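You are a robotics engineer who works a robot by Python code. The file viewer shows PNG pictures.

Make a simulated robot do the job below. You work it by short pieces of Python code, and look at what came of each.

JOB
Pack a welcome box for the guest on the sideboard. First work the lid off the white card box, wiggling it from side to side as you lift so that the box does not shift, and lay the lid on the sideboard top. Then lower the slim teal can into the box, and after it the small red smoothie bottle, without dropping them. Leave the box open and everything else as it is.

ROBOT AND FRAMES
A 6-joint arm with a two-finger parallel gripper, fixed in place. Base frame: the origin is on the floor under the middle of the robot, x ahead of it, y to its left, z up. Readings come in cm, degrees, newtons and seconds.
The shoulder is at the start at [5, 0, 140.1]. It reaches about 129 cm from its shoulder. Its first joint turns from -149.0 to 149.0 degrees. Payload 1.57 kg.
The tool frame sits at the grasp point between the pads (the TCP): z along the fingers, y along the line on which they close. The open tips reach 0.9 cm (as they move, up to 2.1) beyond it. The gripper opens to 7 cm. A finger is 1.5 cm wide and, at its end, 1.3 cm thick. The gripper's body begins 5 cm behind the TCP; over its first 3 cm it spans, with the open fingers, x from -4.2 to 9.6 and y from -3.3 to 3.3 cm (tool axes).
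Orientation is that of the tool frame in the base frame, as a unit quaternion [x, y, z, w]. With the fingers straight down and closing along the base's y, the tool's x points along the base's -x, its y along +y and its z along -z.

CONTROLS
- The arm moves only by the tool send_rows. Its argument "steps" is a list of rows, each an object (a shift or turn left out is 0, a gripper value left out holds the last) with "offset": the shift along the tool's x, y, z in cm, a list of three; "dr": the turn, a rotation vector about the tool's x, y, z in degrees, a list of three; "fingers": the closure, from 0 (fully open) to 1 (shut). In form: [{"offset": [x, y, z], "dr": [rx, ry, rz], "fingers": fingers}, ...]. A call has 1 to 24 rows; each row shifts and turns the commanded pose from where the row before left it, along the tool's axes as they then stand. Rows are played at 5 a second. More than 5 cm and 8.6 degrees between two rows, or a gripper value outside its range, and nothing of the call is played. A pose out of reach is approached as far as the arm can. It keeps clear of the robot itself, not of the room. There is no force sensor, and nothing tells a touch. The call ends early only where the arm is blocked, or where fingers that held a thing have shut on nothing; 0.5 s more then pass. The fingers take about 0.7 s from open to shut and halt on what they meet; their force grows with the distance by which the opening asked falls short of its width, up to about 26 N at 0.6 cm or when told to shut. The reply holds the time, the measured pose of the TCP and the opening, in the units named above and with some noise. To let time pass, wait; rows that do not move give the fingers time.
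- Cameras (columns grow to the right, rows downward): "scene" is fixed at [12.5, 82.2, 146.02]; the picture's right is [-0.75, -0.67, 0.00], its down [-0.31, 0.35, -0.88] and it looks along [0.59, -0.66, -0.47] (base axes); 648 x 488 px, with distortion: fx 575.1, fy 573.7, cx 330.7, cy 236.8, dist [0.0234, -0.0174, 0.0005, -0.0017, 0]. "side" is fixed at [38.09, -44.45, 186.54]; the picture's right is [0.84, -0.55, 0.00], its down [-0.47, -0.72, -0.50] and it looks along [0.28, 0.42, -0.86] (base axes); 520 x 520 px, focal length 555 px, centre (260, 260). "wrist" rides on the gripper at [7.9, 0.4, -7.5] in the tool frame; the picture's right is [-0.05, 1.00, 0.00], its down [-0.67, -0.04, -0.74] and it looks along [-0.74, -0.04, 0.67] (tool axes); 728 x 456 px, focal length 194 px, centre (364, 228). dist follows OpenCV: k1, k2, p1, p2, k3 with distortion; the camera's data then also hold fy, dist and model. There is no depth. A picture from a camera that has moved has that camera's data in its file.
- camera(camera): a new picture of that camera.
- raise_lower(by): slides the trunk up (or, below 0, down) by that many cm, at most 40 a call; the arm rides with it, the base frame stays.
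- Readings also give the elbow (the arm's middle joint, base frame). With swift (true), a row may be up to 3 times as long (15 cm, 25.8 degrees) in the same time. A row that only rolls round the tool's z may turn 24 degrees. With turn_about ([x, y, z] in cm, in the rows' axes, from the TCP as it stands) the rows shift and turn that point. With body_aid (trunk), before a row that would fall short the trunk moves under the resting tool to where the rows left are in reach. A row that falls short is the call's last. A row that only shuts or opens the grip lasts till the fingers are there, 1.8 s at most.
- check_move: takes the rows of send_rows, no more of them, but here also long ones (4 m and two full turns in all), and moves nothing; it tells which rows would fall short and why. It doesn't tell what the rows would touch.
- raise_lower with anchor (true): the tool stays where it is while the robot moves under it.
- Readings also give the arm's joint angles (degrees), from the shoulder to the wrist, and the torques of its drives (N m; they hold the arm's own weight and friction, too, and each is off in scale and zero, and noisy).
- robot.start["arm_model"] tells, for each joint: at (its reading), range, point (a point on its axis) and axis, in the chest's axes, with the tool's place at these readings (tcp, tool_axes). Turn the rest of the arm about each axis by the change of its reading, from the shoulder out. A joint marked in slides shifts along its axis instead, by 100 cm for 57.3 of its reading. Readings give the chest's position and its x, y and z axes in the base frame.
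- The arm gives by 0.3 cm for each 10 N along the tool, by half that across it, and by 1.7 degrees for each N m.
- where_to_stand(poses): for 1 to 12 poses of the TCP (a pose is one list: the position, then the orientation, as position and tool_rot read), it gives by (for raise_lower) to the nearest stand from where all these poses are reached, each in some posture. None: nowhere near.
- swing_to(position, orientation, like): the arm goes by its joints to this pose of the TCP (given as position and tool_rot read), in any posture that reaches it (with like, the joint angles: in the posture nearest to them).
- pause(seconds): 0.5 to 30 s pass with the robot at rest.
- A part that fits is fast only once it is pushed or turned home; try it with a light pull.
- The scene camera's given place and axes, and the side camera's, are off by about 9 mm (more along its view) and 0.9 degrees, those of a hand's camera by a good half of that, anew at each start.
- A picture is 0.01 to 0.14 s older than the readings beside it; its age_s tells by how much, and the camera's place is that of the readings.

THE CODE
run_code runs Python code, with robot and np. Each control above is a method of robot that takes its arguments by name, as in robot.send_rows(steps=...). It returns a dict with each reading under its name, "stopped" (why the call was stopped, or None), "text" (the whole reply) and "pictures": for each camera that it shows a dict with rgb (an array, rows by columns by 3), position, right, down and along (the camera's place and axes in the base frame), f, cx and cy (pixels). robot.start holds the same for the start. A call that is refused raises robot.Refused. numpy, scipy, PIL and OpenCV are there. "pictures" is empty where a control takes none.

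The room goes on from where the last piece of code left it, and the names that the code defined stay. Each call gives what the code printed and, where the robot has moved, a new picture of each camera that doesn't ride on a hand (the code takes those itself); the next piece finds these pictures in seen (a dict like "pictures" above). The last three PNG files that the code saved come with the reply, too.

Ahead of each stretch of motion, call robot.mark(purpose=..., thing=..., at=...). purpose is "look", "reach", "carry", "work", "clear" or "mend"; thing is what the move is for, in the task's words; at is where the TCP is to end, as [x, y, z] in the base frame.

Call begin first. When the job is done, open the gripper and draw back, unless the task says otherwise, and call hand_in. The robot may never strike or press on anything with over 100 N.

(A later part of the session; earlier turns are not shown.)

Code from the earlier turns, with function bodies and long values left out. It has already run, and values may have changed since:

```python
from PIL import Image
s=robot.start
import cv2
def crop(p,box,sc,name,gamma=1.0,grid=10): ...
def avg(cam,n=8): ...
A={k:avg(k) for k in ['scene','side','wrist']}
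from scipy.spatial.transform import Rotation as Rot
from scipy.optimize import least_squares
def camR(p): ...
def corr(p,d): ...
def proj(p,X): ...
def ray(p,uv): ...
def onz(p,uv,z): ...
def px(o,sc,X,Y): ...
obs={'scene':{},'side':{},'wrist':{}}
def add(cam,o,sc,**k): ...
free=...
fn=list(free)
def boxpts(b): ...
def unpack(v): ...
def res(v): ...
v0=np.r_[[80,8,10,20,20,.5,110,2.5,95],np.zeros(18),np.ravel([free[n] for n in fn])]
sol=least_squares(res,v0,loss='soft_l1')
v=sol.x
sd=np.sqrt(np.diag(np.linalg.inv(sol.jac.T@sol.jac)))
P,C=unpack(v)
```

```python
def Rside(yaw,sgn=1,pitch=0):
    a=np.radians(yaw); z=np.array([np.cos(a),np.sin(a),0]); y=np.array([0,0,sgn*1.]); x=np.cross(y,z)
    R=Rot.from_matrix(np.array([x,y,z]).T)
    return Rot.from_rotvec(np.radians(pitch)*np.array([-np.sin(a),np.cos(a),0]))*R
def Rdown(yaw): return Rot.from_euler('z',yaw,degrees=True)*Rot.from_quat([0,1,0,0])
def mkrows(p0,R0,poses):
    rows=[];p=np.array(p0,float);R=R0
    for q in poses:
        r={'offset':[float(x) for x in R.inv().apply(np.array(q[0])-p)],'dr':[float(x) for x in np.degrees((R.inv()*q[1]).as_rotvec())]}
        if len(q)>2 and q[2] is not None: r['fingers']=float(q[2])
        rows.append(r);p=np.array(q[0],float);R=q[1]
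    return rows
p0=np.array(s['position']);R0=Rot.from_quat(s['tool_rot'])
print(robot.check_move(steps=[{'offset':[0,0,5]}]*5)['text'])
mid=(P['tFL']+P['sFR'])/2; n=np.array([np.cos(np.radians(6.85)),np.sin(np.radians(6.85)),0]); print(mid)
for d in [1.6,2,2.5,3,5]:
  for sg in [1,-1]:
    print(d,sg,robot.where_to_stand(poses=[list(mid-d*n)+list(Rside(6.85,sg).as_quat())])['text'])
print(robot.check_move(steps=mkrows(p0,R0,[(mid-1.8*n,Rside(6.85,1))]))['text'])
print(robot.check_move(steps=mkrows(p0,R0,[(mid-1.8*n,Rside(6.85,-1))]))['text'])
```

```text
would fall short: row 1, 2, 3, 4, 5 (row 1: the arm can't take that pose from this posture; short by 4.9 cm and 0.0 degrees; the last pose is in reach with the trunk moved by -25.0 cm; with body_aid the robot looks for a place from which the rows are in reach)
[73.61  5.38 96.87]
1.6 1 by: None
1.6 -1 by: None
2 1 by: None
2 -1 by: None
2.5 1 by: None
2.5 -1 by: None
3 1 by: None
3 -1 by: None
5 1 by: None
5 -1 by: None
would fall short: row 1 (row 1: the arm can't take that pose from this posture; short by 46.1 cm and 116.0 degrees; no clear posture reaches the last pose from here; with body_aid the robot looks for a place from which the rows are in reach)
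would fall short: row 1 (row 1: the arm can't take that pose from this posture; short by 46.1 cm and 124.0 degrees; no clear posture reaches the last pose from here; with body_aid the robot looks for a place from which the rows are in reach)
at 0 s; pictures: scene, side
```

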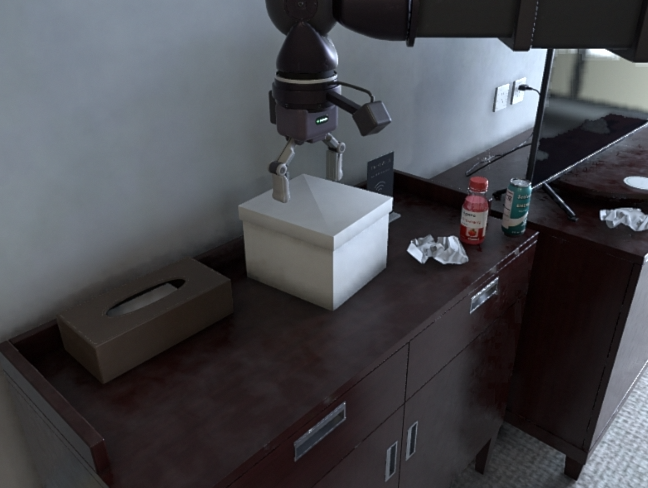

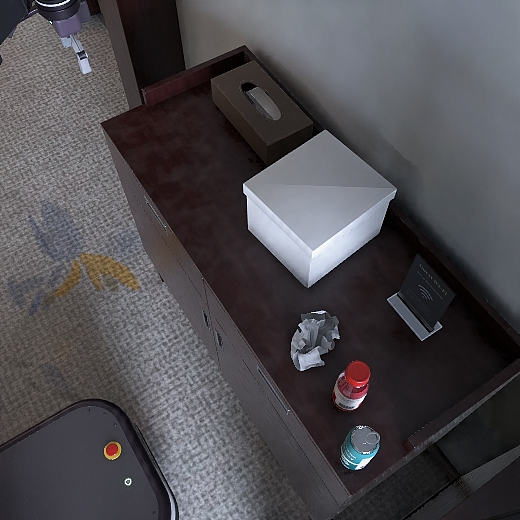

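```python
for dz in [0.2,0.5,1,2,3,-0.5,-1,-2,-4]:
    print(dz,robot.check_move(steps=[{'offset':[0,0,dz]}])['text'])
for d in [0,-2,-5,-15]:
  for sg in [1,-1]:
    print(d,sg,robot.where_to_stand(poses=[list(mid-d*n)+list(Rside(6.85,sg).as_quat())])['text'])
for z in [121.4,120,118.7,116.4,111.4,96.4,93]:
    print(z,robot.where_to_stand(poses=[[62,-36,z,0,1,0,0]])['text'])
m2=mid.copy(); m2[2]=140.0
for d in [-5,0,1.6,2,2.5,3]:
  for sg in [1,-1]:
    print(d,sg,robot.where_to_stand(poses=[list(m2-d*n)+list(Rside(6.85,sg).as_quat())])['text'], robot.check_move(steps=mkrows(p0,R0,[(m2-d*n,Rside(6.85,sg))]))['text'])
```

```text
0.2 every row is in reach
0.5 would fall short: row 1 (row 1: the arm can't take that pose from this posture; short by 0.5 cm and 0.0 degrees; no clear posture reaches the last pose from here; with body_aid the robot looks for a place from which the rows are in reach)
1 would fall short: row 1 (row 1: the arm can't take that pose from this posture; short by 1.0 cm and 0.0 degrees; no clear posture reaches the last pose from here; with body_aid the robot looks for a place from which the rows are in reach)
2 would fall short: row 1 (row 1: the arm can't take that pose from this posture; short by 2.0 cm and 0.0 degrees; no clear posture reaches the last pose from here; with body_aid the robot looks for a place from which the rows are in reach)
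3 would fall short: row 1 (row 1: the arm can't take that pose from this posture; short by 3.0 cm and 0.0 degrees; no clear posture reaches the last pose from here; with body_aid the robot looks for a place from which the rows are in reach)
-0.5 would fall short: row 1 (row 1: the arm can't take that pose from this posture; short by 0.5 cm and 0.0 degrees; no clear posture reaches the last pose from here; it does with the tool turned by [-15.0, 0.0, 0.0] degrees about the base axes; with body_aid the robot looks for a place from which the rows are in reach)
-1 would fall short: row 1 (row 1: the arm can't take that pose from this posture; short by 1.0 cm and 0.0 degrees; no clear posture reaches the last pose from here; with body_aid the robot looks for a place from which the rows are in reach)
-2 would fall short: row 1 (row 1: the arm can't take that pose from this posture; short by 2.0 cm and 0.0 degrees; no clear posture reaches the last pose from here; with body_aid the robot looks for a place from which the rows are in reach)
-4 would fall short: row 1 (row 1: the arm can't take that pose from this posture; short by 4.1 cm and 0.0 degrees; no clear posture reaches the last pose from here; with body_aid the robot looks for a place from which the rows are in reach)
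0 1 by: None
0 -1 by: None
-2 1 by: None
-2 -1 by: None
-5 1 by: None
-5 -1 by: None
-15 1 by: None
-15 -1 by: None
121.4 by: 0.0
120 by: None
118.7 by: None
116.4 by: None
111.4 by: -10.0
96.4 by: None
93 by: None
-5 1 by: 0.0 would fall short: row 1 (row 1: the arm can't take that pose from this posture; short by 45.8 cm and 116.0 degrees; another posture of the arm reaches the last pose; with body_aid the robot looks for a place from which the rows are in reach)
-5 -1 by: 0.0 would fall short: row 1 (row 1: the arm can't take that pose from this posture; short by 45.8 cm and 124.0 degrees; another posture of the arm reaches the last pose; with body_aid the robot looks for a place from which the rows are in reach)
0 1 by: 0.0 would fall short: row 1 (row 1: the arm can't take that pose from this posture; short by 43.9 cm and 116.0 degrees; another posture of the arm reaches the last pose; with body_aid the robot looks for a place from which the rows are in reach)
0 -1 by: 0.0 would fall short: row 1 (row 1: the arm can't take that pose from this posture; short by 43.9 cm and 124.0 degrees; another posture of the arm reaches the last pose; with body_aid the robot looks for a place from which the rows are in reach)
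1.6 1 by: None would fall short: row 1 (row 1: the arm can't take that pose from this posture; short by 43.3 cm and 116.0 degrees; no clear posture reaches the last pose from here; it does with the tool turned by [0.0, 0.0, 15.0] degrees about the base axes; with body_aid the robot looks for a place from which the rows are in reach)
1.6 -1 by: None would fall short: row 1 (row 1: the arm can't take that pose from this posture; short by 43.4 cm and 124.0 degrees; no clear posture reaches the last pose from here; it does with the tool turned by [0.0, 0.0, -15.0] degrees about the base axes; with body_aid the robot looks for a place from which the rows are in reach)
2 1 by: None would fall short: row 1 (row 1: the arm can't take that pose from this posture; short by 43.2 cm and 116.0 degrees; no clear posture reaches the last pose from here; it does with the tool turned by [0.0, 0.0, 15.0] degrees about the base axes; with body_aid the robot looks for a place from which the rows are in reach)
2 -1 by: None would fall short: row 1 (row 1: the arm can't take that pose from this posture; short by 43.2 cm and 124.0 degrees; no clear posture reaches the last pose from here; it does with the tool turned by [0.0, 0.0, -15.0] degrees about the base axes; with body_aid the robot looks for a place from which the rows are in reach)
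2.5 1 by: None would fall short: row 1 (row 1: the arm can't take that pose from this posture; short by 43.1 cm and 116.0 degrees; no clear posture reaches the last pose from here; it does with the tool turned by [0.0, 0.0, 15.0] degrees about the base axes; with body_aid the robot looks for a place from which the rows are in reach)
2.5 -1 by: None would fall short: row 1 (row 1: the arm can't take that pose from this posture; short by 43.1 cm and 124.0 degrees; no clear posture reaches the last pose from here; it does with the tool turned by [0.0, 0.0, 15.0] degrees about the base axes; with body_aid the robot looks for a place from which the rows are in reach)
3 1 by: None would fall short: row 1 (row 1: the arm can't take that pose from this posture; short by 42.9 cm and 116.0 degrees; no clear posture reaches the last pose from here; it does with the tool turned by [0.0, 0.0, 30.0] degrees about the base axes; with body_aid the robot looks for a place from which the rows are in reach)
3 -1 by: None would fall short: row 1 (row 1: the arm can't take that pose from this posture; short by 42.9 cm and 124.0 degrees; no clear posture reaches the last pose from here; it does with the tool turned by [0.0, 0.0, -30.0] degrees about the base axes; with body_aid the robot looks for a place from which the rows are in reach)
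at 0 s; pictures: scene, side
```

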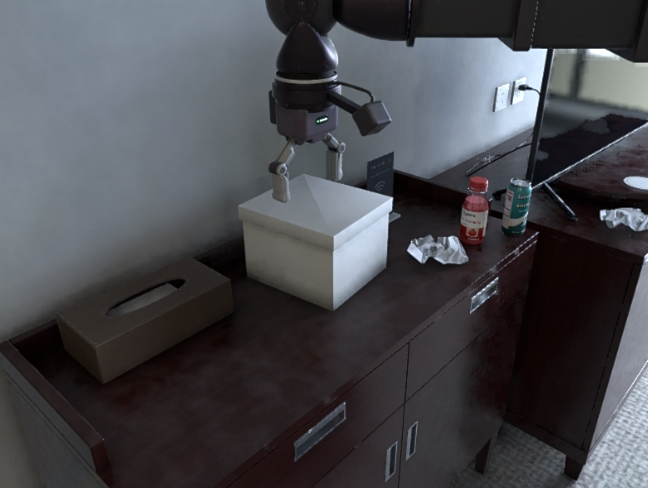

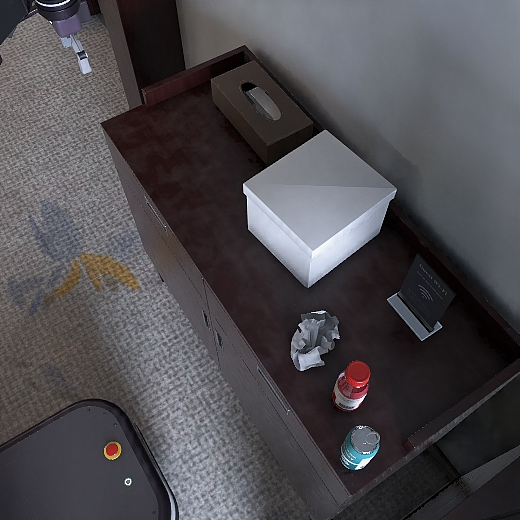

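```python
SH=np.array([4.89,0.07])  # shoulder axis in base (chest pos + model point)
def fk(j,zc):
    th=-np.radians(j[0]); r=63.56+(j[2]+j[3]-8.92)*100/57.3
    Ra=Rot.from_euler('z',th)
    # at j5=j6=j7=0 tool z along the arm, tool y left, tool x down
    R=Ra*Rot.from_euler('x',j[4],degrees=True)*Rot.from_euler('y',-j[5],degrees=True)*Rot.from_euler('y',90,degrees=True)*Rot.from_euler('z',j[6],degrees=True)
    w=np.array([SH[0]+r*np.cos(th),SH[1]+r*np.sin(th),zc])
    return w+R.apply([0,0,18.6]),R
print(fk(s['arm_model']['at'],140)[0],fk(s['arm_model']['at'],140)[1].as_quat())
u=np.r_[p0[:2]-SH,0];r0=np.linalg.norm(u);u/=r0
for r in [52,51,50.5,50,49.5,49,48.7,48.4,48,47.6]:
    N=6
    print(r,robot.check_move(steps=mkrows(p0,R0,[(p0+u*(r-r0)*(i+1)/N,R0) for i in range(N)]))['text'][:150])
```

```text
[ 54.02  40.4  121.4 ] [0. 1. 0. 0.]
52 every row is in reach
51 every row is in reach
50.5 every row is in reach
50 every row is in reach
49.5 every row is in reach
49 every row is in reach
48.7 every row is in reach
48.4 every row is in reach
48 would fall short: row 6 (row 6: joint 2, 3 at its end (1 is at the shoulder); short by 0.6 cm and 0.0 degrees; no clear posture reaches the last pose 
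47.6 would fall short: row 6 (row 6: joint 2, 3 at its end (1 is at the shoulder); short by 1.0 cm and 0.0 degrees; no clear posture reaches the last pose
at 0 s; pictures: scene, side
```

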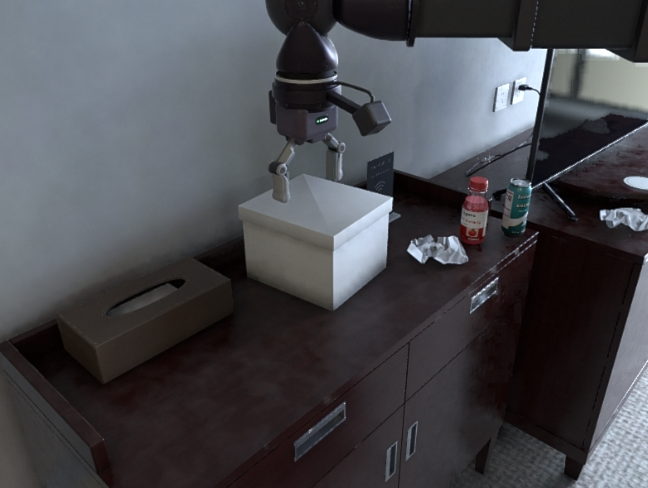

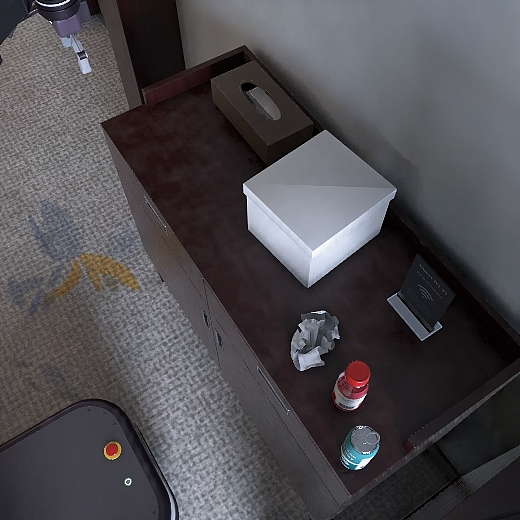

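```python
from scipy.spatial.transform import Slerp
LT=18.6
def ease(N,k=0.25):
    # trapezoid profile
    t=(np.arange(N)+0.5)/N; w=np.minimum(1,np.minimum(t,1-t)/k) ; return np.cumsum(w)/w.sum()
def wpath(pa,Ra,pb,Rb,N,f=None,k=0.2):
    # TCP straight in xy, height follows from the wrist staying at its level
    zw=(np.array(pa)-Ra.apply([0,0,LT]))[2]
    sl=Slerp([0,1],Rot.concatenate([Ra,Rb])); out=[]
    for t in ease(N,k):
        t=min(t,1); R=sl(t); p=np.array(pa,float)*(1-t)+np.array(pb,float)*t; p[2]=zw+R.apply([0,0,LT])[2]
        out.append((p,R,None if f is None else f[0]*(1-t)+f[1]*t))
    return out
yawb=6.85
midL=(P['tFL']+P['sBL'])/2; nL=Rside(yawb-90,-1).apply([0,0,1]); print(midL,nL)
Rg=Rside(yawb-90,-1)
for so in [6,5,4]:
    pa=wpath(p0,R0,midL-so*nL,Rg,16)
    pb=wpath(pa[-1][0],Rg,midL-1.5*nL,Rg,1)
    pw=[(pb[-1][0],Rg*Rot.from_euler('z',a,degrees=True)) for a in (6,-6,0)]
    pc=wpath(pb[-1][0],Rg,[56,40,0],Rside(0,-1),4)
    print(so,robot.check_move(steps=mkrows(p0,R0,pa+pb+pw+pc))['text'])
rows=mkrows(p0,R0,pa); print(max(np.linalg.norm(r['offset']) for r in rows),max(np.linalg.norm(r['dr']) for r in rows))
```

```text
[83.69 17.06 96.87] [ 0.12 -0.99 -0.  ]
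6 would fall short: row 11, 12, 13, 14, 15, 16, 17, 18, 19, 20, 21, 22, 23, 24 (row 11: the arm would meet the robot's body; short by 2.6 cm and 6.0 degrees; another posture of the arm reaches the last pose; with body_aid the robot looks for a place from which the rows are in reach)
5 would fall short: row 11, 12, 13, 14, 15, 16, 17, 18, 19, 20, 21, 22, 23, 24 (row 11: the arm would meet the robot's body; short by 2.7 cm and 6.0 degrees; another posture of the arm reaches the last pose; with body_aid the robot looks for a place from which the rows are in reach)
4 would fall short: row 11, 12, 13, 14, 15, 16, 17, 18, 19, 20, 21, 22, 23, 24 (row 11: the arm would meet the robot's body; short by 2.7 cm and 6.0 degrees; another posture of the arm reaches the last pose; with body_aid the robot looks for a place from which the rows are in reach)
3.509818964230698 7.039821882637523
at 0 s; pictures: scene, side
```

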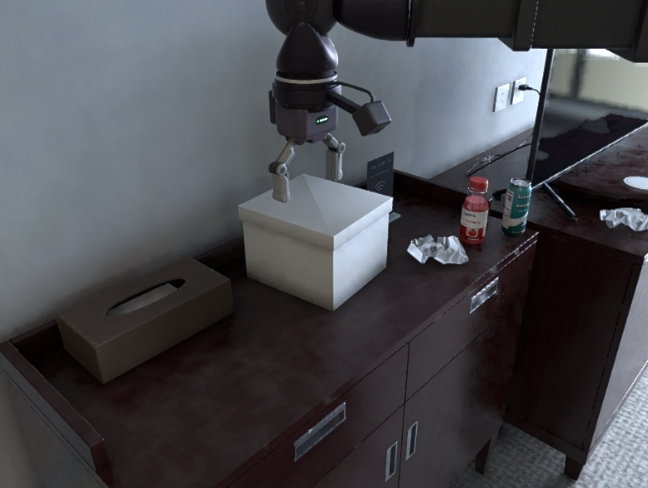

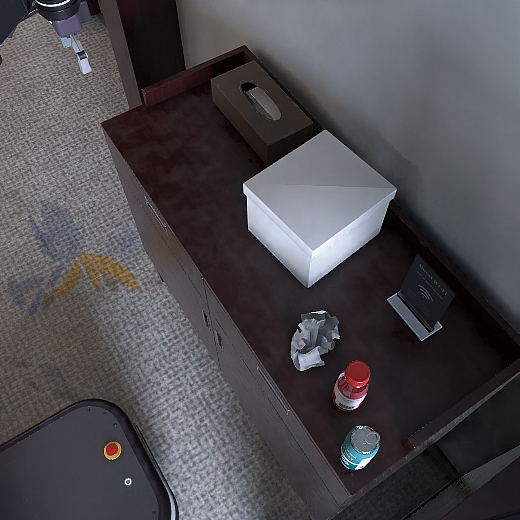

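```python
for sg in [1,-1]:
  for so in [1.5,3,4,5,6,8]:
    q=midL-so*nL;q[2]=140
    print(sg,so,robot.where_to_stand(poses=[list(q)+list(Rside(yawb-90,sg).as_quat())])['text'])
# wall / back rail, TV, sign, paper
print('rail back outer corner',onz(C['side'],px((90,30),5,774,75),86.57),'inner',onz(C['side'],px((90,30),5,770,104),86.57))
def tri(lst):
    Am=np.zeros((3,3));b=np.zeros(3)
    for p,uv in lst:
        d=ray(p,uv);M=np.eye(3)-np.outer(d,d);Am+=M;b+=M@p['position']
    X=np.linalg.solve(Am,b); return X,[proj(p,X)[0]-uv for p,uv in lst]
print('sign L',tri([(C['scene'],(367,161.5)),(C['side'],(417,253))]))
print('sign R',tri([(C['scene'],(393.5,151)),(C['side'],(456,294))]))
for uv in [(300,370),(291,345),(302,314),(325,310),(339,325)]: print('paper',onz(C['side'],uv,84))
print('TV edge rays',[onz(C['scene'],(530,180),z) for z in (80,85,90)])
```

```text
1 1.5 by: 0.0
1 3 by: 0.0
1 4 by: 0.0
1 5 by: 0.0
1 6 by: 0.0
1 8 by: 0.0
-1 1.5 by: 0.0
-1 3 by: 0.0
-1 4 by: 0.0
-1 5 by: 0.0
-1 6 by: 0.0
-1 8 by: 0.0
rail back outer corner [102.48  63.39  86.57] inner [101.06  61.54  86.57]
sign L (array([ 90.48, -16.11,  98.92]), [array([-0.01, -0.01]), array([-0.01,  0.02])])
sign R (array([ 90.6 , -26.33,  98.81]), [array([-0.32, -0.24]), array([-0.28,  0.48])])
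paper [ 63.18 -18.93  84.  ]
paper [ 64.63 -13.78  84.  ]
paper [70.31 -9.49 84.  ]
paper [ 74.75 -11.33  84.  ]
paper [ 75.13 -15.53  84.  ]
TV edge rays [array([ 75.87, -76.25,  80.  ]), array([ 71.06, -64.16,  85.  ]), array([ 66.25, -52.08,  90.  ])]
at 0 s; pictures: scene, side
```

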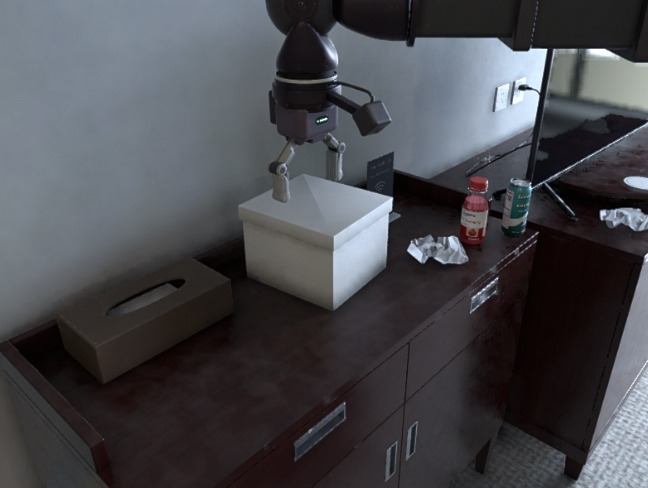

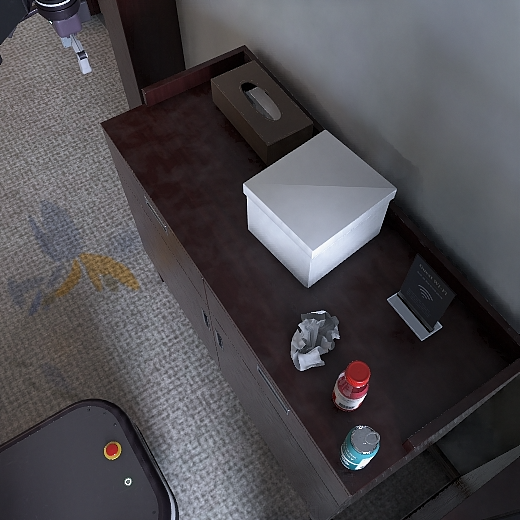

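```python
for sg in [1,-1]:
  for so in [1.5,5]:
    q=midL-so*nL;q[2]=140
    print(sg,so,robot.check_move(steps=mkrows(p0,R0,[(q,Rside(yawb-90,sg))]))['text'])
def ik(p,R,branch=-1):
    w=np.array(p)-R.apply([0,0,LT]); th=np.arctan2(w[1]-SH[1],w[0]-SH[0]); r=np.hypot(w[1]-SH[1],w[0]-SH[0])
    Rl=Rot.from_euler('z',-th)*R; z=Rl.apply([0,0,1])
    j6=branch*np.degrees(np.arccos(np.clip(z[0],-1,1))); j5=np.degrees(np.arctan2(-z[1]*branch,z[2]*branch))
    Rr=(Rot.from_euler('x',j5,degrees=True)*Rot.from_euler('y',90-j6,degrees=True)).inv()*Rl
    e=(8.92+(r-63.56)*.573)/2
    return np.array([-np.degrees(th),0,e,e,j5,j6,np.degrees(Rr.as_rotvec()[2])]),w
for q in pa: print(ik(q[0],q[1])[0])
```

```text
1 1.5 would fall short: row 1 (row 1: the arm can't take that pose from this posture; short by 40.8 cm and 174.0 degrees; another posture of the arm reaches the last pose; with body_aid the robot looks for a place from which the rows are in reach)
1 5 would fall short: row 1 (row 1: the arm can't take that pose from this posture; short by 38.7 cm and 174.0 degrees; another posture of the arm reaches the last pose; with body_aid the robot looks for a place from which the rows are in reach)
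-1 1.5 would fall short: row 1 (row 1: the arm can't take that pose from this posture; short by 40.8 cm and 90.0 degrees; another posture of the arm reaches the last pose; with body_aid the robot looks for a place from which the rows are in reach)
-1 5 would fall short: row 1 (row 1: the arm can't take that pose from this posture; short by 38.7 cm and 90.0 degrees; another posture of the arm reaches the last pose; with body_aid the robot looks for a place from which the rows are in reach)
[-39.12   0.     4.55   4.55  -0.89 -90.64  38.94]
[-38.82   0.     4.84   4.84  -3.59 -92.53  38.36]
[-38.32   0.     5.32   5.32  -8.17 -95.59  37.22]
[-37.7    0.     5.92   5.92 -14.19 -99.29  35.42]
[ -37.06    0.      6.5     6.5   -20.45 -102.72   33.22]
[ -36.39    0.      7.07    7.07  -26.97 -105.81   30.6 ]
[ -35.67    0.      7.62    7.62  -33.79 -108.5    27.58]
[ -34.88    0.      8.13    8.13  -40.91 -110.72   24.18]
[ -34.01    0.      8.63    8.63  -48.3  -112.39   20.47]
[ -33.04    0.      9.09    9.09  -55.92 -113.46   16.53]
[ -31.96    0.      9.52    9.52  -63.69 -113.88   12.5 ]
[ -30.77    0.      9.93    9.93  -71.51 -113.65    8.51]
[ -29.45    0.     10.31   10.31  -79.29 -112.78    4.72]
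[ -28.34    0.     10.59   10.59  -85.28 -111.67    1.99]
[ -27.63    0.     10.75   10.75  -88.83 -110.84    0.48]
[ -27.39    0.     10.81   10.81  -90.   -110.54   -0.  ]
at 0 s; pictures: scene, side
```

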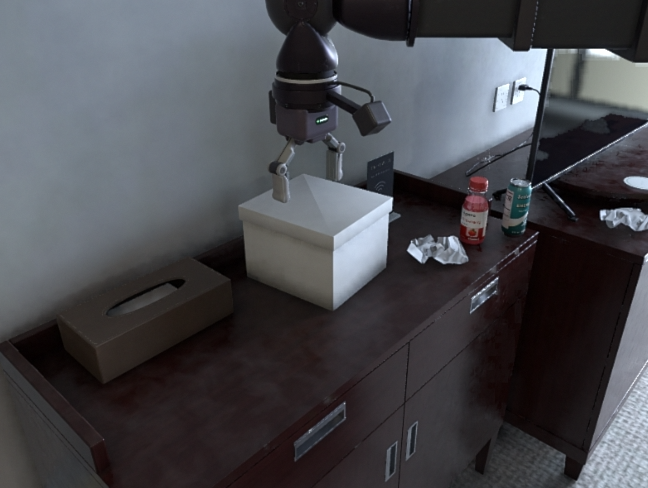

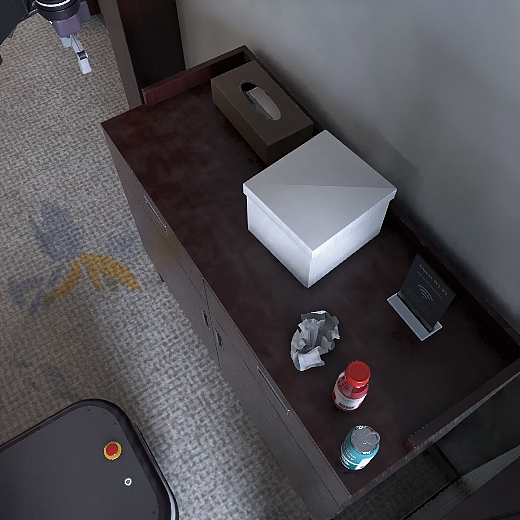

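```python
def jpath(pa,Ra,pb,Rb,N,f=None,k=0.2,br=(-1,-1)):
    ja,wa=ik(pa,Ra,br[0]); jb,_=ik(pb,Rb,br[1]); out=[]
    for t in ease(N,k):
        p,R=fk(ja*(1-t)+jb*t,wa[2]); out.append((p,R,None if f is None else f[0]*(1-t)+f[1]*t))
    return out
for so in [8,6,5,4]:
    pa=jpath(p0,R0,midL-so*nL,Rg,14)
    pb=wpath(pa[-1][0],Rg,midL-1.5*nL,Rg,1)
    pw=[(pb[-1][0],Rg*Rot.from_euler('z',a,degrees=True)) for a in (6,-6,0)]
    pc=wpath(pb[-1][0],Rg,[56,40,0],Rside(0,-1),6)
    print(so,ik(*pa[-1][:2])[0],robot.check_move(steps=mkrows(p0,R0,pa+pb+pw+pc))['text'])
crop(A['scene'],(240,0,648,140),3,'a.png',0.5)
# arm underside radius
for uv in [(407,40),(411,46),(450,37),(490,38),(505,50),(528,50),(560,48),(600,48),(620,61),(645,62)]:
    d=ray(C['scene'],uv); o=C['scene']['position']; ax=np.r_[u[:2],0]; a0=np.r_[SH,140]
    nn=np.cross(d,ax); nn/=np.linalg.norm(nn); t=np.linalg.lstsq(np.array([d,-ax]).T,a0-o,rcond=None)[0]
    print(uv,abs((o-a0)@nn).round(1),(t[1]-63.56).round(1))
```

```text
8 [ -29.85    0.     11.23   11.23  -90.   -113.      0.  ] every row is in reach
6 [ -28.63    0.     11.01   11.01  -90.   -111.78    0.  ] every row is in reach
5 [ -28.01    0.     10.91   10.91  -90.   -111.16    0.  ] every row is in reach
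4 [ -27.39    0.     10.81   10.81  -90.   -110.54    0.  ] every row is in reach
(407, 40) 3.7 -9.9
(411, 46) 4.2 -10.3
(450, 37) 3.4 -14.0
(490, 38) 3.4 -17.8
(505, 50) 4.5 -19.3
(528, 50) 4.5 -21.5
(560, 48) 4.3 -24.4
(600, 48) 4.3 -28.2
(620, 61) 5.5 -30.2
(645, 62) 5.5 -32.5
at 0 s; pictures: scene, side, a.png
```

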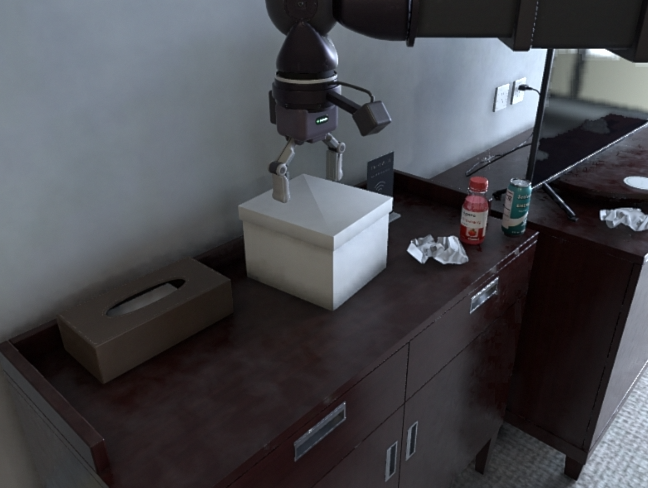

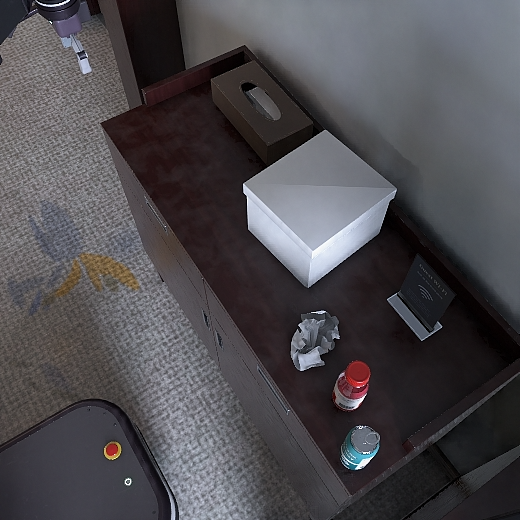

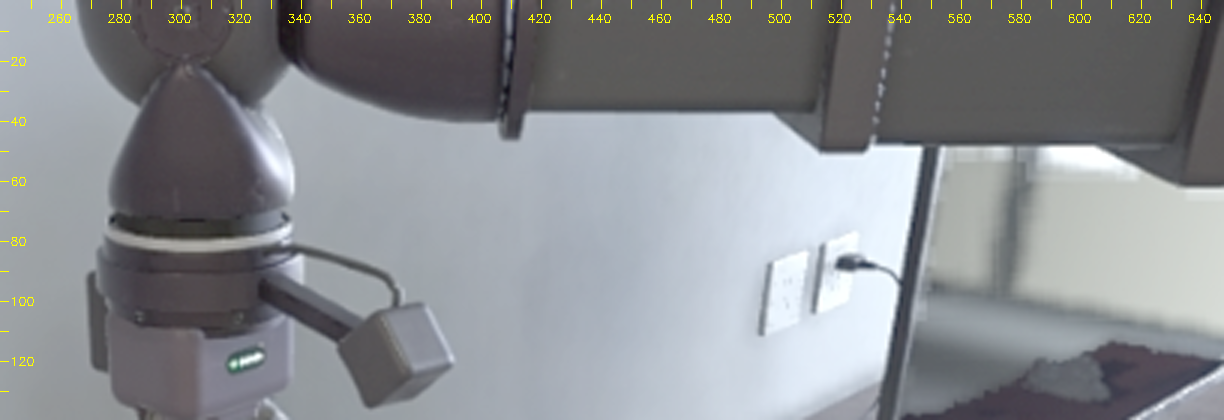

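```python
cmd={'p':np.array([54.12,40.26,121.4]),'R':Rot.from_quat([0,1,0,0])}
def show(r):
    R=Rot.from_quat(r['tool_rot'])
    print('t',r['time_s'],'pos',r['position'],'cmd',cmd['p'],'rot err(tool)',np.degrees((cmd['R'].inv()*R).as_rotvec()),'open',r['opening'],'stopped',r['stopped'])
    print('  j',r['joint angles'],'tq',r['joint torques'],'chest',r['chest position'])
def go(poses,check=True,quiet=False,**kw):
    rows=mkrows(cmd['p'],cmd['R'],poses)
    if check:
        t=robot.check_move(steps=rows)['text']
        if 'every row is in reach' not in t: raise RuntimeError(t)
    r=robot.send_rows(steps=rows,**kw); cmd['p']=np.array(poses[-1][0],float); cmd['R']=poses[-1][1]
    if not quiet or r['stopped']: show(r)
    return r
def lift(by,quiet=False):
    r=robot.raise_lower(by=float(by)); cmd['p']=cmd['p']+[0,0,by]
    if not quiet or r['stopped']: show(r)
    return r
def snap(n=6,cams=('scene','side','wrist')):
    out={};ps=[];qs=[];op=[]
    for cam in cams:
        ims=[];pp=[]
        for i in range(n):
            r=robot.camera(camera=cam);p=r['pictures'][cam];ims.append(p['rgb'].astype(float));pp.append(np.r_[p['position'],p['right'],p['down'],p['along']])
            if 'position' in r: ps.append(r['position']);qs.append(r['tool_rot']);op.append(r['opening'])
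        p=dict(p);p['rgb']=np.mean(ims,0).round().astype(np.uint8);m=np.mean(pp,0)
        p['position'],p['right'],p['down'],p['along']=m[:3],m[3:6],m[6:9],m[9:];out[cam]=p
    if ps: out['p']=np.mean(ps,0);out['R']=Rot.from_quat(qs).mean();out['open']=np.mean(op)
    return out
S0=snap()
print(S0.get('p'),S0['R'].as_quat() if 'R' in S0 else None)
robot.mark(purpose='reach',thing='lid of the white card box',at=[float(x) for x in midL-1.6*nL])
r=go(jpath(cmd['p'],cmd['R'],midL-5*nL,Rg,16,f=(0,0.35)))
print(r['text'])
S1=snap()
r=lift(-33)
S2=snap()
Image.fromarray(S2['wrist']['rgb']).resize((1456,912),Image.LANCZOS).save('w.png')
```

```text
None None
t 3.7 pos [83.15, 21.94, 140.09] cmd [ 83.1   22.02 140.  ] rot err(tool) [ 0.07  0.2  -0.17] open 4.66 stopped None
  j [-28.0, 0.0, 11.2, 10.6, -90.1, -111.3, -0.1] tq [0.54, 0.03, -0.21, -0.44, -1.2, 0.08, 0.01] chest [-0.1, 0.09, 139.98]
time_s: 3.7
position: [83.15, 21.94, 140.09]
tool_rot: [0.042, -0.705, 0.706, -0.04]
opening: 4.66
joint angles: [-28.0, 0.0, 11.2, 10.6, -90.1, -111.3, -0.1]
joint torques: [0.54, 0.03, -0.21, -0.44, -1.2, 0.08, 0.01]
elbow: [71.99, 35.52, 139.9]
joints allow a turn about the tool's z of: [170.0, -170.0]
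trunk travel left (down, up): [-89.6, 7.4]
chest position: [-0.1, 0.09, 139.98]
chest axes: [[1.0, -0.0004, -0.0001], [0.0004, 1.0, -0.0002], [0.0001, 0.0002, 1.0]]
t 7.9 pos [82.97, 21.91, 107.13] cmd [ 83.1   22.02 107.  ] rot err(tool) [-0.    0.12 -0.08] open 4.66 stopped None
  j [-28.0, 0.0, 11.2, 10.6, -90.0, -111.3, 0.0] tq [-0.3, 0.02, 0.28, 0.02, -1.16, -0.01, 0.0] chest [0.13, 0.01, 107.15]
at 8 s; pictures: scene, side, w.png
```

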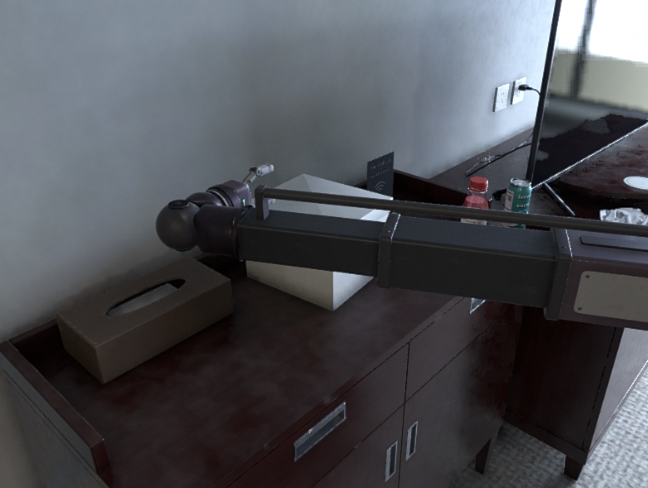

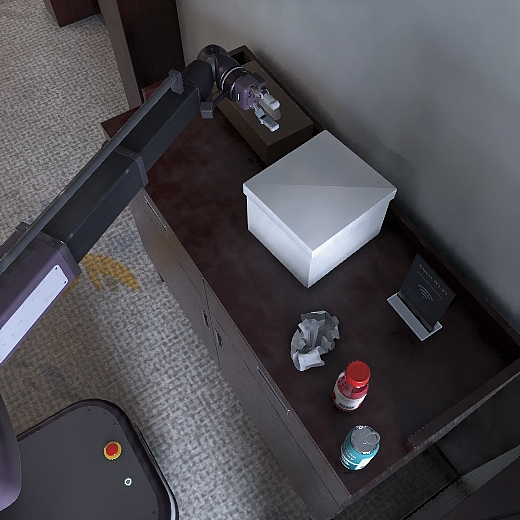

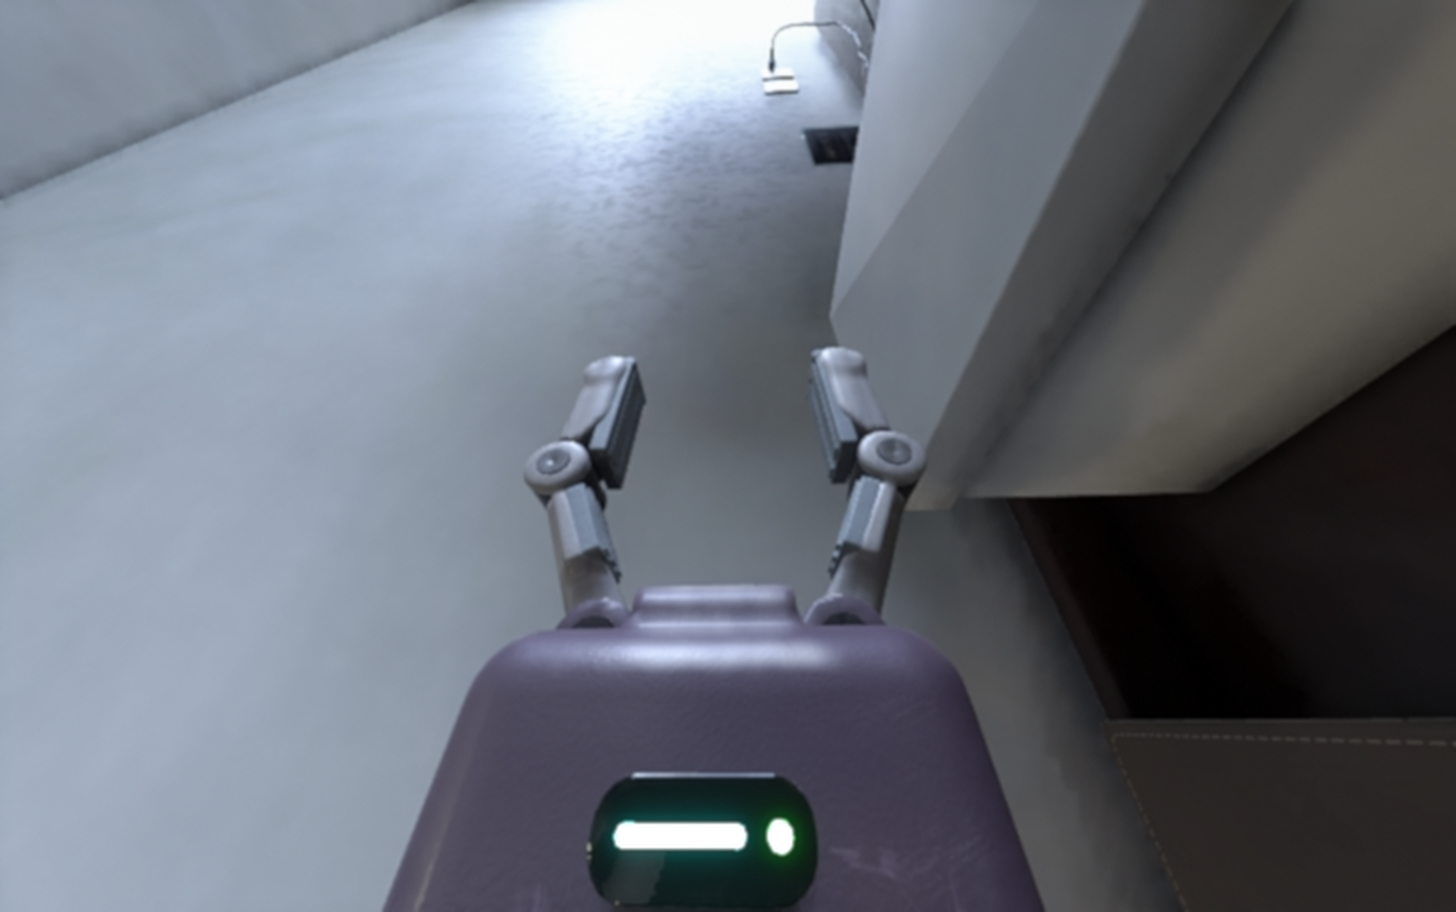

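```python
r=robot.camera(camera='wrist'); print(r.keys(), r['text'])
for S in (S0,S1,S2): print({k:np.round(S['wrist'][k],4).tolist() for k in ('position','right','down','along')})
Image.fromarray(S1['wrist']['rgb']).resize((1456,912),Image.LANCZOS).save('a.png')
crop(S2['wrist'],(250,140,520,330),5,'b.png',0.7)
crop(S2['side'],(190,40,300,150),9,'c.png',0.7)
```

```text
dict_keys(['stopped', 'text', 'taken', 'pictures']) taken
{'position': [46.34, 40.63, 129.01], 'right': [0.0523, 0.9986, -0.0008], 'down': [0.6666, -0.0343, 0.7446], 'along': [0.7436, -0.0394, -0.6675]}
{'position': [74.36, 28.41, 139.71], 'right': [0.0527, 0.0064, -0.9985], 'down': [0.5754, 0.8171, 0.0356], 'along': [0.8162, -0.5765, 0.0394]}
{'position': [74.49, 28.23, 106.68], 'right': [0.0526, 0.0073, -0.9986], 'down': [0.5754, 0.817, 0.0363], 'along': [0.8162, -0.5766, 0.0388]}
at 8 s; pictures: a.png, b.png, c.png
```

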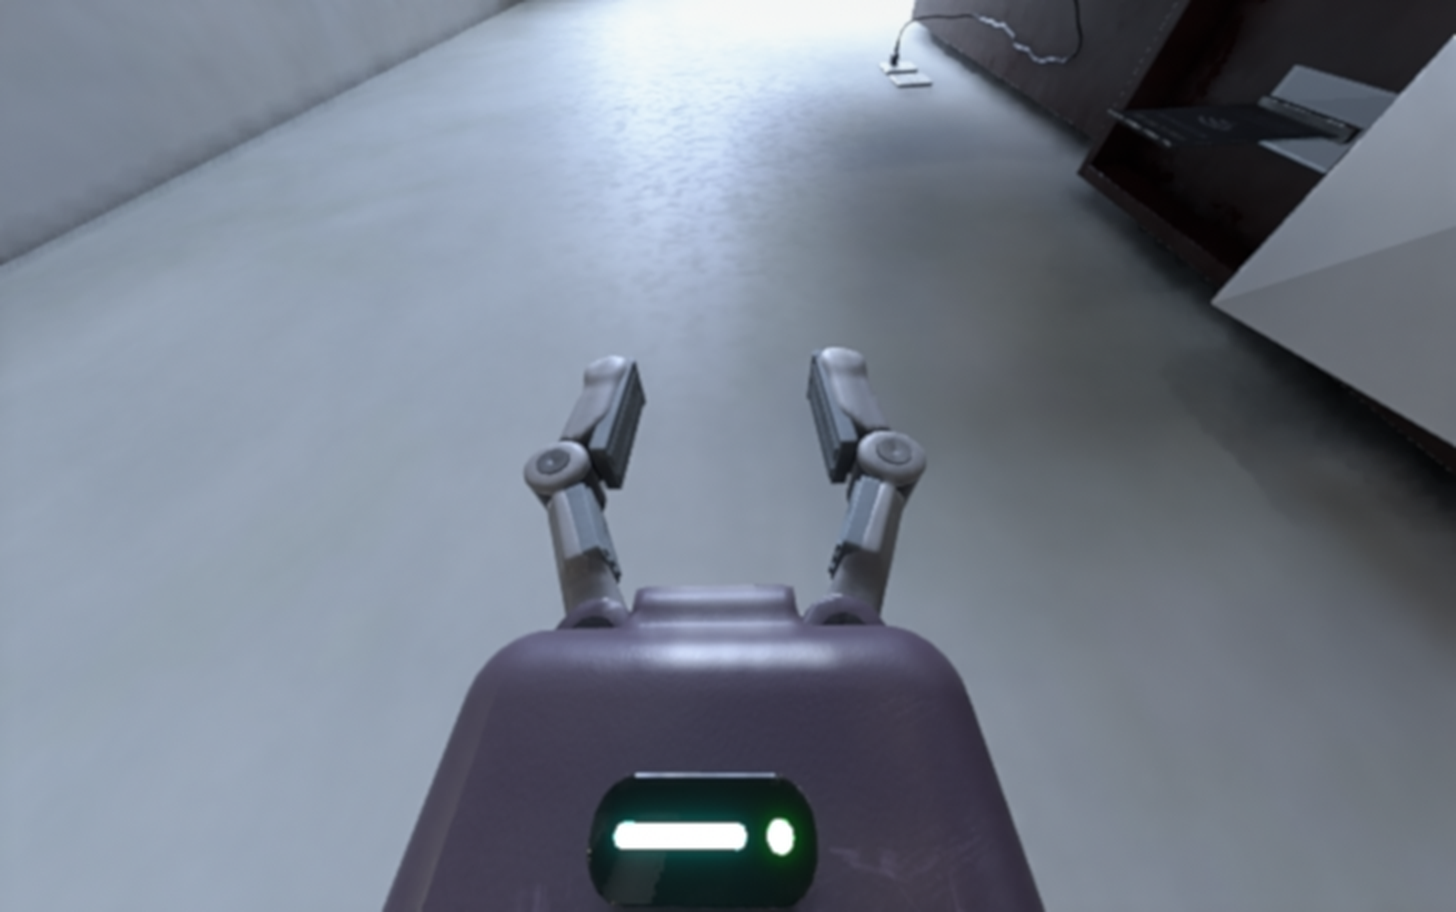

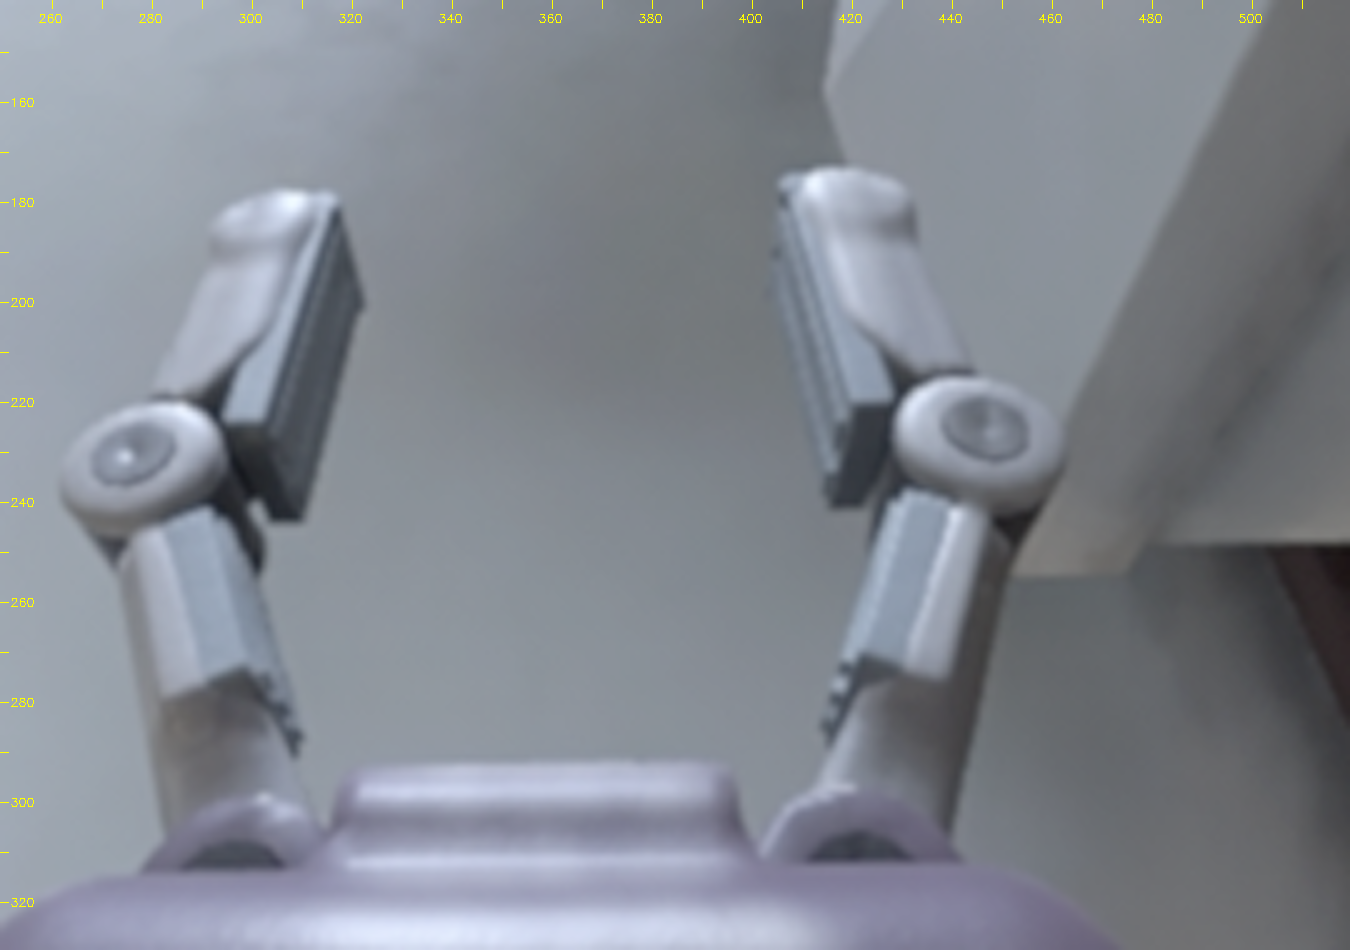

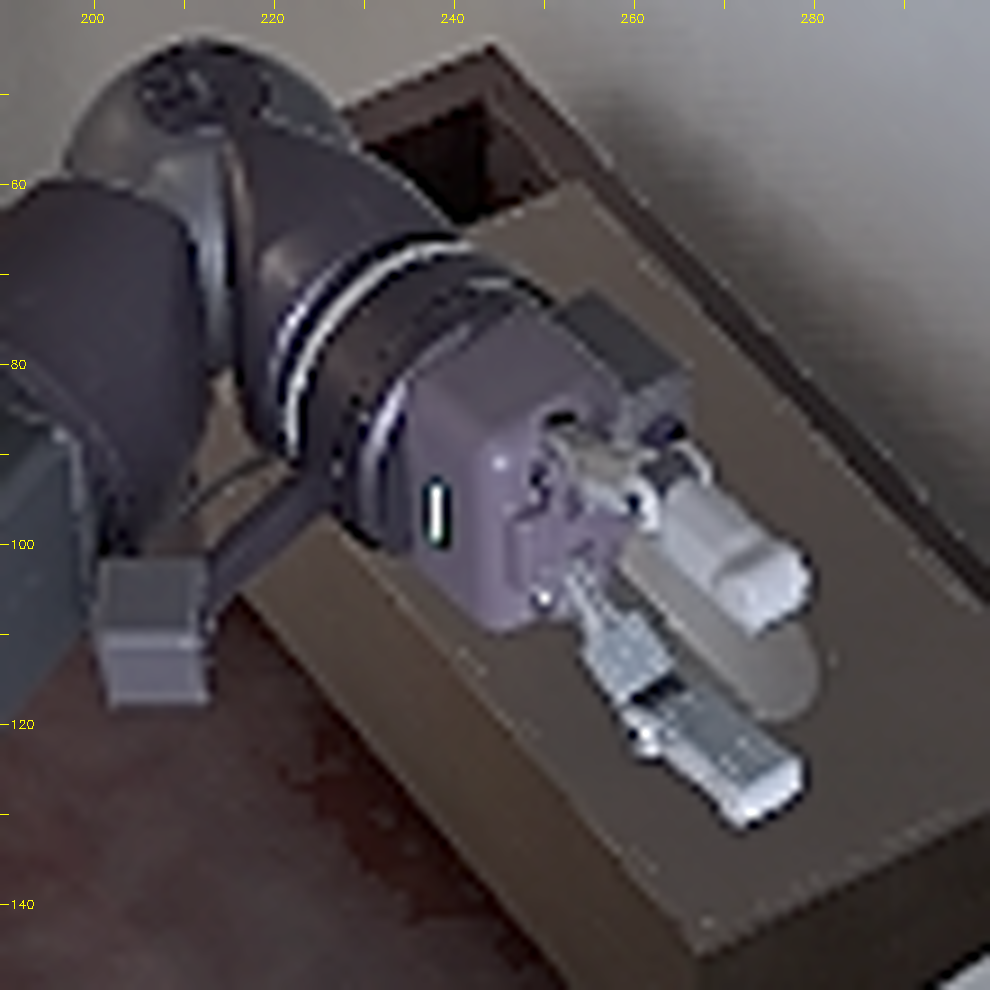

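```python
views={'w0':(S0['wrist'],np.array([54.12,40.26,121.4]),Rot.from_quat([0,1,0,0])),
       'w1':(S1['wrist'],np.array([83.1,22.02,140.0]),Rg),'w2':(S2['wrist'],np.array([83.1,22.02,107.0]),Rg)}
ms=[];mr=[]
for k,(pic,p,R) in views.items():
    ms.append(R.inv().apply(pic['position']-p)); mr.append(R.inv()*Rot.from_matrix(camR(pic))); print(ms[-1],np.degrees(mr[-1].as_rotvec()))
Mp=np.array([7.9,0.37,-7.5]); MR=Rot.concatenate(mr).mean()
def wcam(p,R,d=np.zeros(6),rgb=None):
    q={'f':193.8,'cx':363.5,'cy':227.5,'position':p+R.apply(Mp),'rgb':rgb}
    q['right'],q['down'],q['along']=(R*MR).as_matrix().T
    return corr(q,d)
obs['w0']=obs.pop('wrist'); obs['w1']={};obs['w2']={};obs['tool']={}
add('w1',(0,0),2,tBR=(1211,303))
add('w2',(250,140),5,tBR=(823,91),sBL=(1126,575))
add('w2',(0,0),2,bBL=(1211,491),kBR=(1104,719))
add('tool',(250,140),5,b_mtn=(338,196),b_mtf=(364,303),b_mbn=(268,423),b_mbf=(303,521),b_ptn=(779,178),b_ptf=(768,285),b_pbn=(853,404),b_pbf=(829,506))
add('tool',(200,160),4,a_mtn=(364,115),a_mtf=(399,209),a_mbn=(268,331),a_mbf=(328,399),a_ptn=(928,94),a_ptf=(903,187),a_pbn=(1030,306),a_pbf=(987,386))
add('side',(190,40),9,g_ptn=(738,792),g_ptf=(797,753))
lines=[('w2','tFL','tBL',px((0,0),2,1144,2)),('w2','tFL','tBL',px((250,140),5,1264,0)),('w2','tFL','tBL',px((250,140),5,1070,415)),('w2','bFL','bBL',px((0,0),2,1455,328)),('w2','tFR','tBR',px((0,0),2,880,1)),
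       ('w1','tFR','tBR',px((0,0),2,1455,34)),('w1','tBL','tBR',px((0,0),2,1455,448))]
def pads(g):
    hw,ln,za,zb,do=g; o={}
    for t,op,z in (('a',6.95,za),('b',4.66,zb)):
        for sn,sy in (('m',-1),('p',1)):
            for e,zz in (('t',z),('b',z-ln)):
                for xn,sx in (('n',1),('f',-1)): o[f'{t}_{sn}{e}{xn}']=np.array([sx*hw,sy*(op+do)/2,zz])
    return o
NB=27+3*len(fn)
def unpack(v):
    P=boxpts(v[:9])
    for i,n in enumerate(fn): P[n]=v[27+3*i:30+3*i]
    P.update(pads(v[NB:NB+5]))
    C={k:corr(A[k],v[9+6*i:15+6*i]) for i,k in enumerate(['scene','side'])}
    C['tool']=wcam(np.zeros(3),Rot.identity(),v[21:27]); T={}
    for i,(k,(pic,p,R)) in enumerate(views.items()):
        e=v[NB+5+6*i:NB+11+6*i]; T[k]=(p+e[:3],R*Rot.from_rotvec(np.radians(e[3:]))); C[k]=wcam(*T[k],v[21:27],pic['rgb'])
    P['fL']=T['w0'][0]+[0,4.1,-.9];P['fR']=T['w0'][0]+[0,-4.1,-.9]
    for n in ('ptn','ptf'): P['g_'+n]=T['w2'][0]+T['w2'][1].apply(P['b_'+n])
    return P,C,T
def res(v,verbose=False):
    P,C,T=unpack(v); r=[]
    for k in obs:
        for n,uv in obs[k].items():
            e=proj(C[k],P[n])[0]-uv; r+=list(e/(1.5 if n[0]=='f' else 0.5))
            if verbose and np.abs(e).max()>1: print(k,n,e)
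    for k,a,b,uv in lines:
        nn=np.cross(P[a]-C[k]['position'],P[b]-C[k]['position']); l=nn@camR(C[k])
        e=(l@[(uv[0]-C[k]['cx']),(uv[1]-C[k]['cy']),C[k]['f']])/np.hypot(l[0],l[1]); r.append(e/0.5)
        if verbose and abs(e)>1: print(k,a,b,e)
    r+=list(v[9:15]/[.5,.5,.8,.55,.55,.55])+list(v[15:21]/[.5,.5,.8,.55,.55,.55])+list(v[21:27]/[.3,.3,.4,.3,.3,.3])
    for n in ['TFR','TFL','kbFL','kbFR']: r.append((P[n][2]-v[8])/0.1)
    g=v[NB:NB+5]; r+=[(g[0]-.75)/.05,(g[2]-.88)/.07,g[4]/.1]
    r+=list((v[NB+5:].reshape(-1,6)/[.07,.07,.07,.12,.12,.12]).ravel())
    return np.array(r)
v=np.r_[v[:NB],[.75,3,.9,1.8,0],np.zeros(6*len(views))]
def fit():
    global v,P,C,T,sol
    sol=least_squares(res,v,loss='soft_l1'); v=sol.x; sd=np.sqrt(np.diag(np.linalg.inv(sol.jac.T@sol.jac)))
    P,C,T=unpack(v); res(v,True)
    print('box',v[:9],sd[:9]); print(v[9:27].reshape(3,6)); print('pads',v[NB:NB+5]); print(v[NB+5:].reshape(-1,6)); print('rms',np.sqrt(np.mean(sol.fun**2)))
    print('midL',(P['tFL']+P['sBL'])/2,{n:P[n] for n in ('cap','can','TFR','TFL','kFR','kFL')})
fit()
```

```text
[ 7.78  0.37 -7.61] [-36.82 -38.86  86.94]
[ 7.92  0.29 -7.39] [-36.71 -38.71  87.04]
[ 7.81  0.32 -7.19] [-36.75 -38.67  87.07]
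scene fL [1.15 1.38]
side bFR [-1.31  0.69]
side kBR [0.08 1.59]
w0 kFL [-1.01 -0.1 ]
w0 kBR [0.62 1.19]
tool b_mtn [-1.28 -0.24]
tool b_mbf [1.28 0.65]
tool b_ptn [ 2.49 -0.33]
tool b_ptf [ 1.65 -0.26]
tool a_mtn [-0.19  1.08]
tool a_mtf [-0.47 -1.7 ]
tool a_mbn [ 2.65 -1.14]
tool a_mbf [0.85 1.37]
tool a_ptn [2.66 0.83]
tool a_ptf [ 3.02 -0.61]
tool a_pbn [-2.07 -0.11]
tool a_pbf [-1.39  0.71]
w2 tFL tBL 1.0126171326947404
box [85.33  6.9   7.03 22.87 20.82  0.44 98.34  2.98 81.83] [0.12 0.12 0.16 0.09 0.09 0.03 0.1  0.05 0.16]
[[-0.04  0.26  0.27  0.05 -0.69 -0.18]
 [-0.1  -0.11 -0.37 -0.08 -0.17 -0.2 ]
 [ 0.12  0.54  1.37 -0.48  0.09 -0.28]]
pads [0.71 3.25 0.85 1.71 0.15]
[[ 0.02  0.    0.05  0.06 -0.15  0.03]
 [-0.05 -0.01 -0.02  0.01  0.03 -0.1 ]
 [ 0.03  0.   -0.02  0.03 -0.06 -0.  ]]
rms 1.2303312744810015
midL [84.06 17.23 96.85] {'cap': array([ 68.5 , -27.51,  97.09]), 'can': array([ 62.93, -36.7 ,  95.13]), 'TFR': array([ 58.55, -41.94,  81.84]), 'TFL': array([58.81, 63.4 , 81.82]), 'kFR': array([86.97, 28.21, 89.19]), 'kFL': array([86.94, 54.44, 89.2 ])}
at 8 s; pictures: none, as the robot has not moved
```

```python
r=lift(96.85-107.0)
S3=snap()
Image.fromarray(S3['wrist']['rgb']).resize((1456,912),Image.LANCZOS).save('w.png')
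crop(S3['side'],(220,70,340,190),8,'c.png',0.7)
```

```text
t 9.6 pos [82.98, 21.95, 96.96] cmd [83.1  22.02 96.85] rot err(tool) [-0.    0.12 -0.08] open 4.66 stopped None
  j [-28.1, 0.0, 11.2, 10.5, -90.0, -111.3, 0.0] tq [-0.12, 0.02, 0.01, -0.28, -1.16, 0.03, 0.02] chest [-0.03, 0.08, 96.92]
at 10 s; pictures: scene, side, w.png, c.png
```

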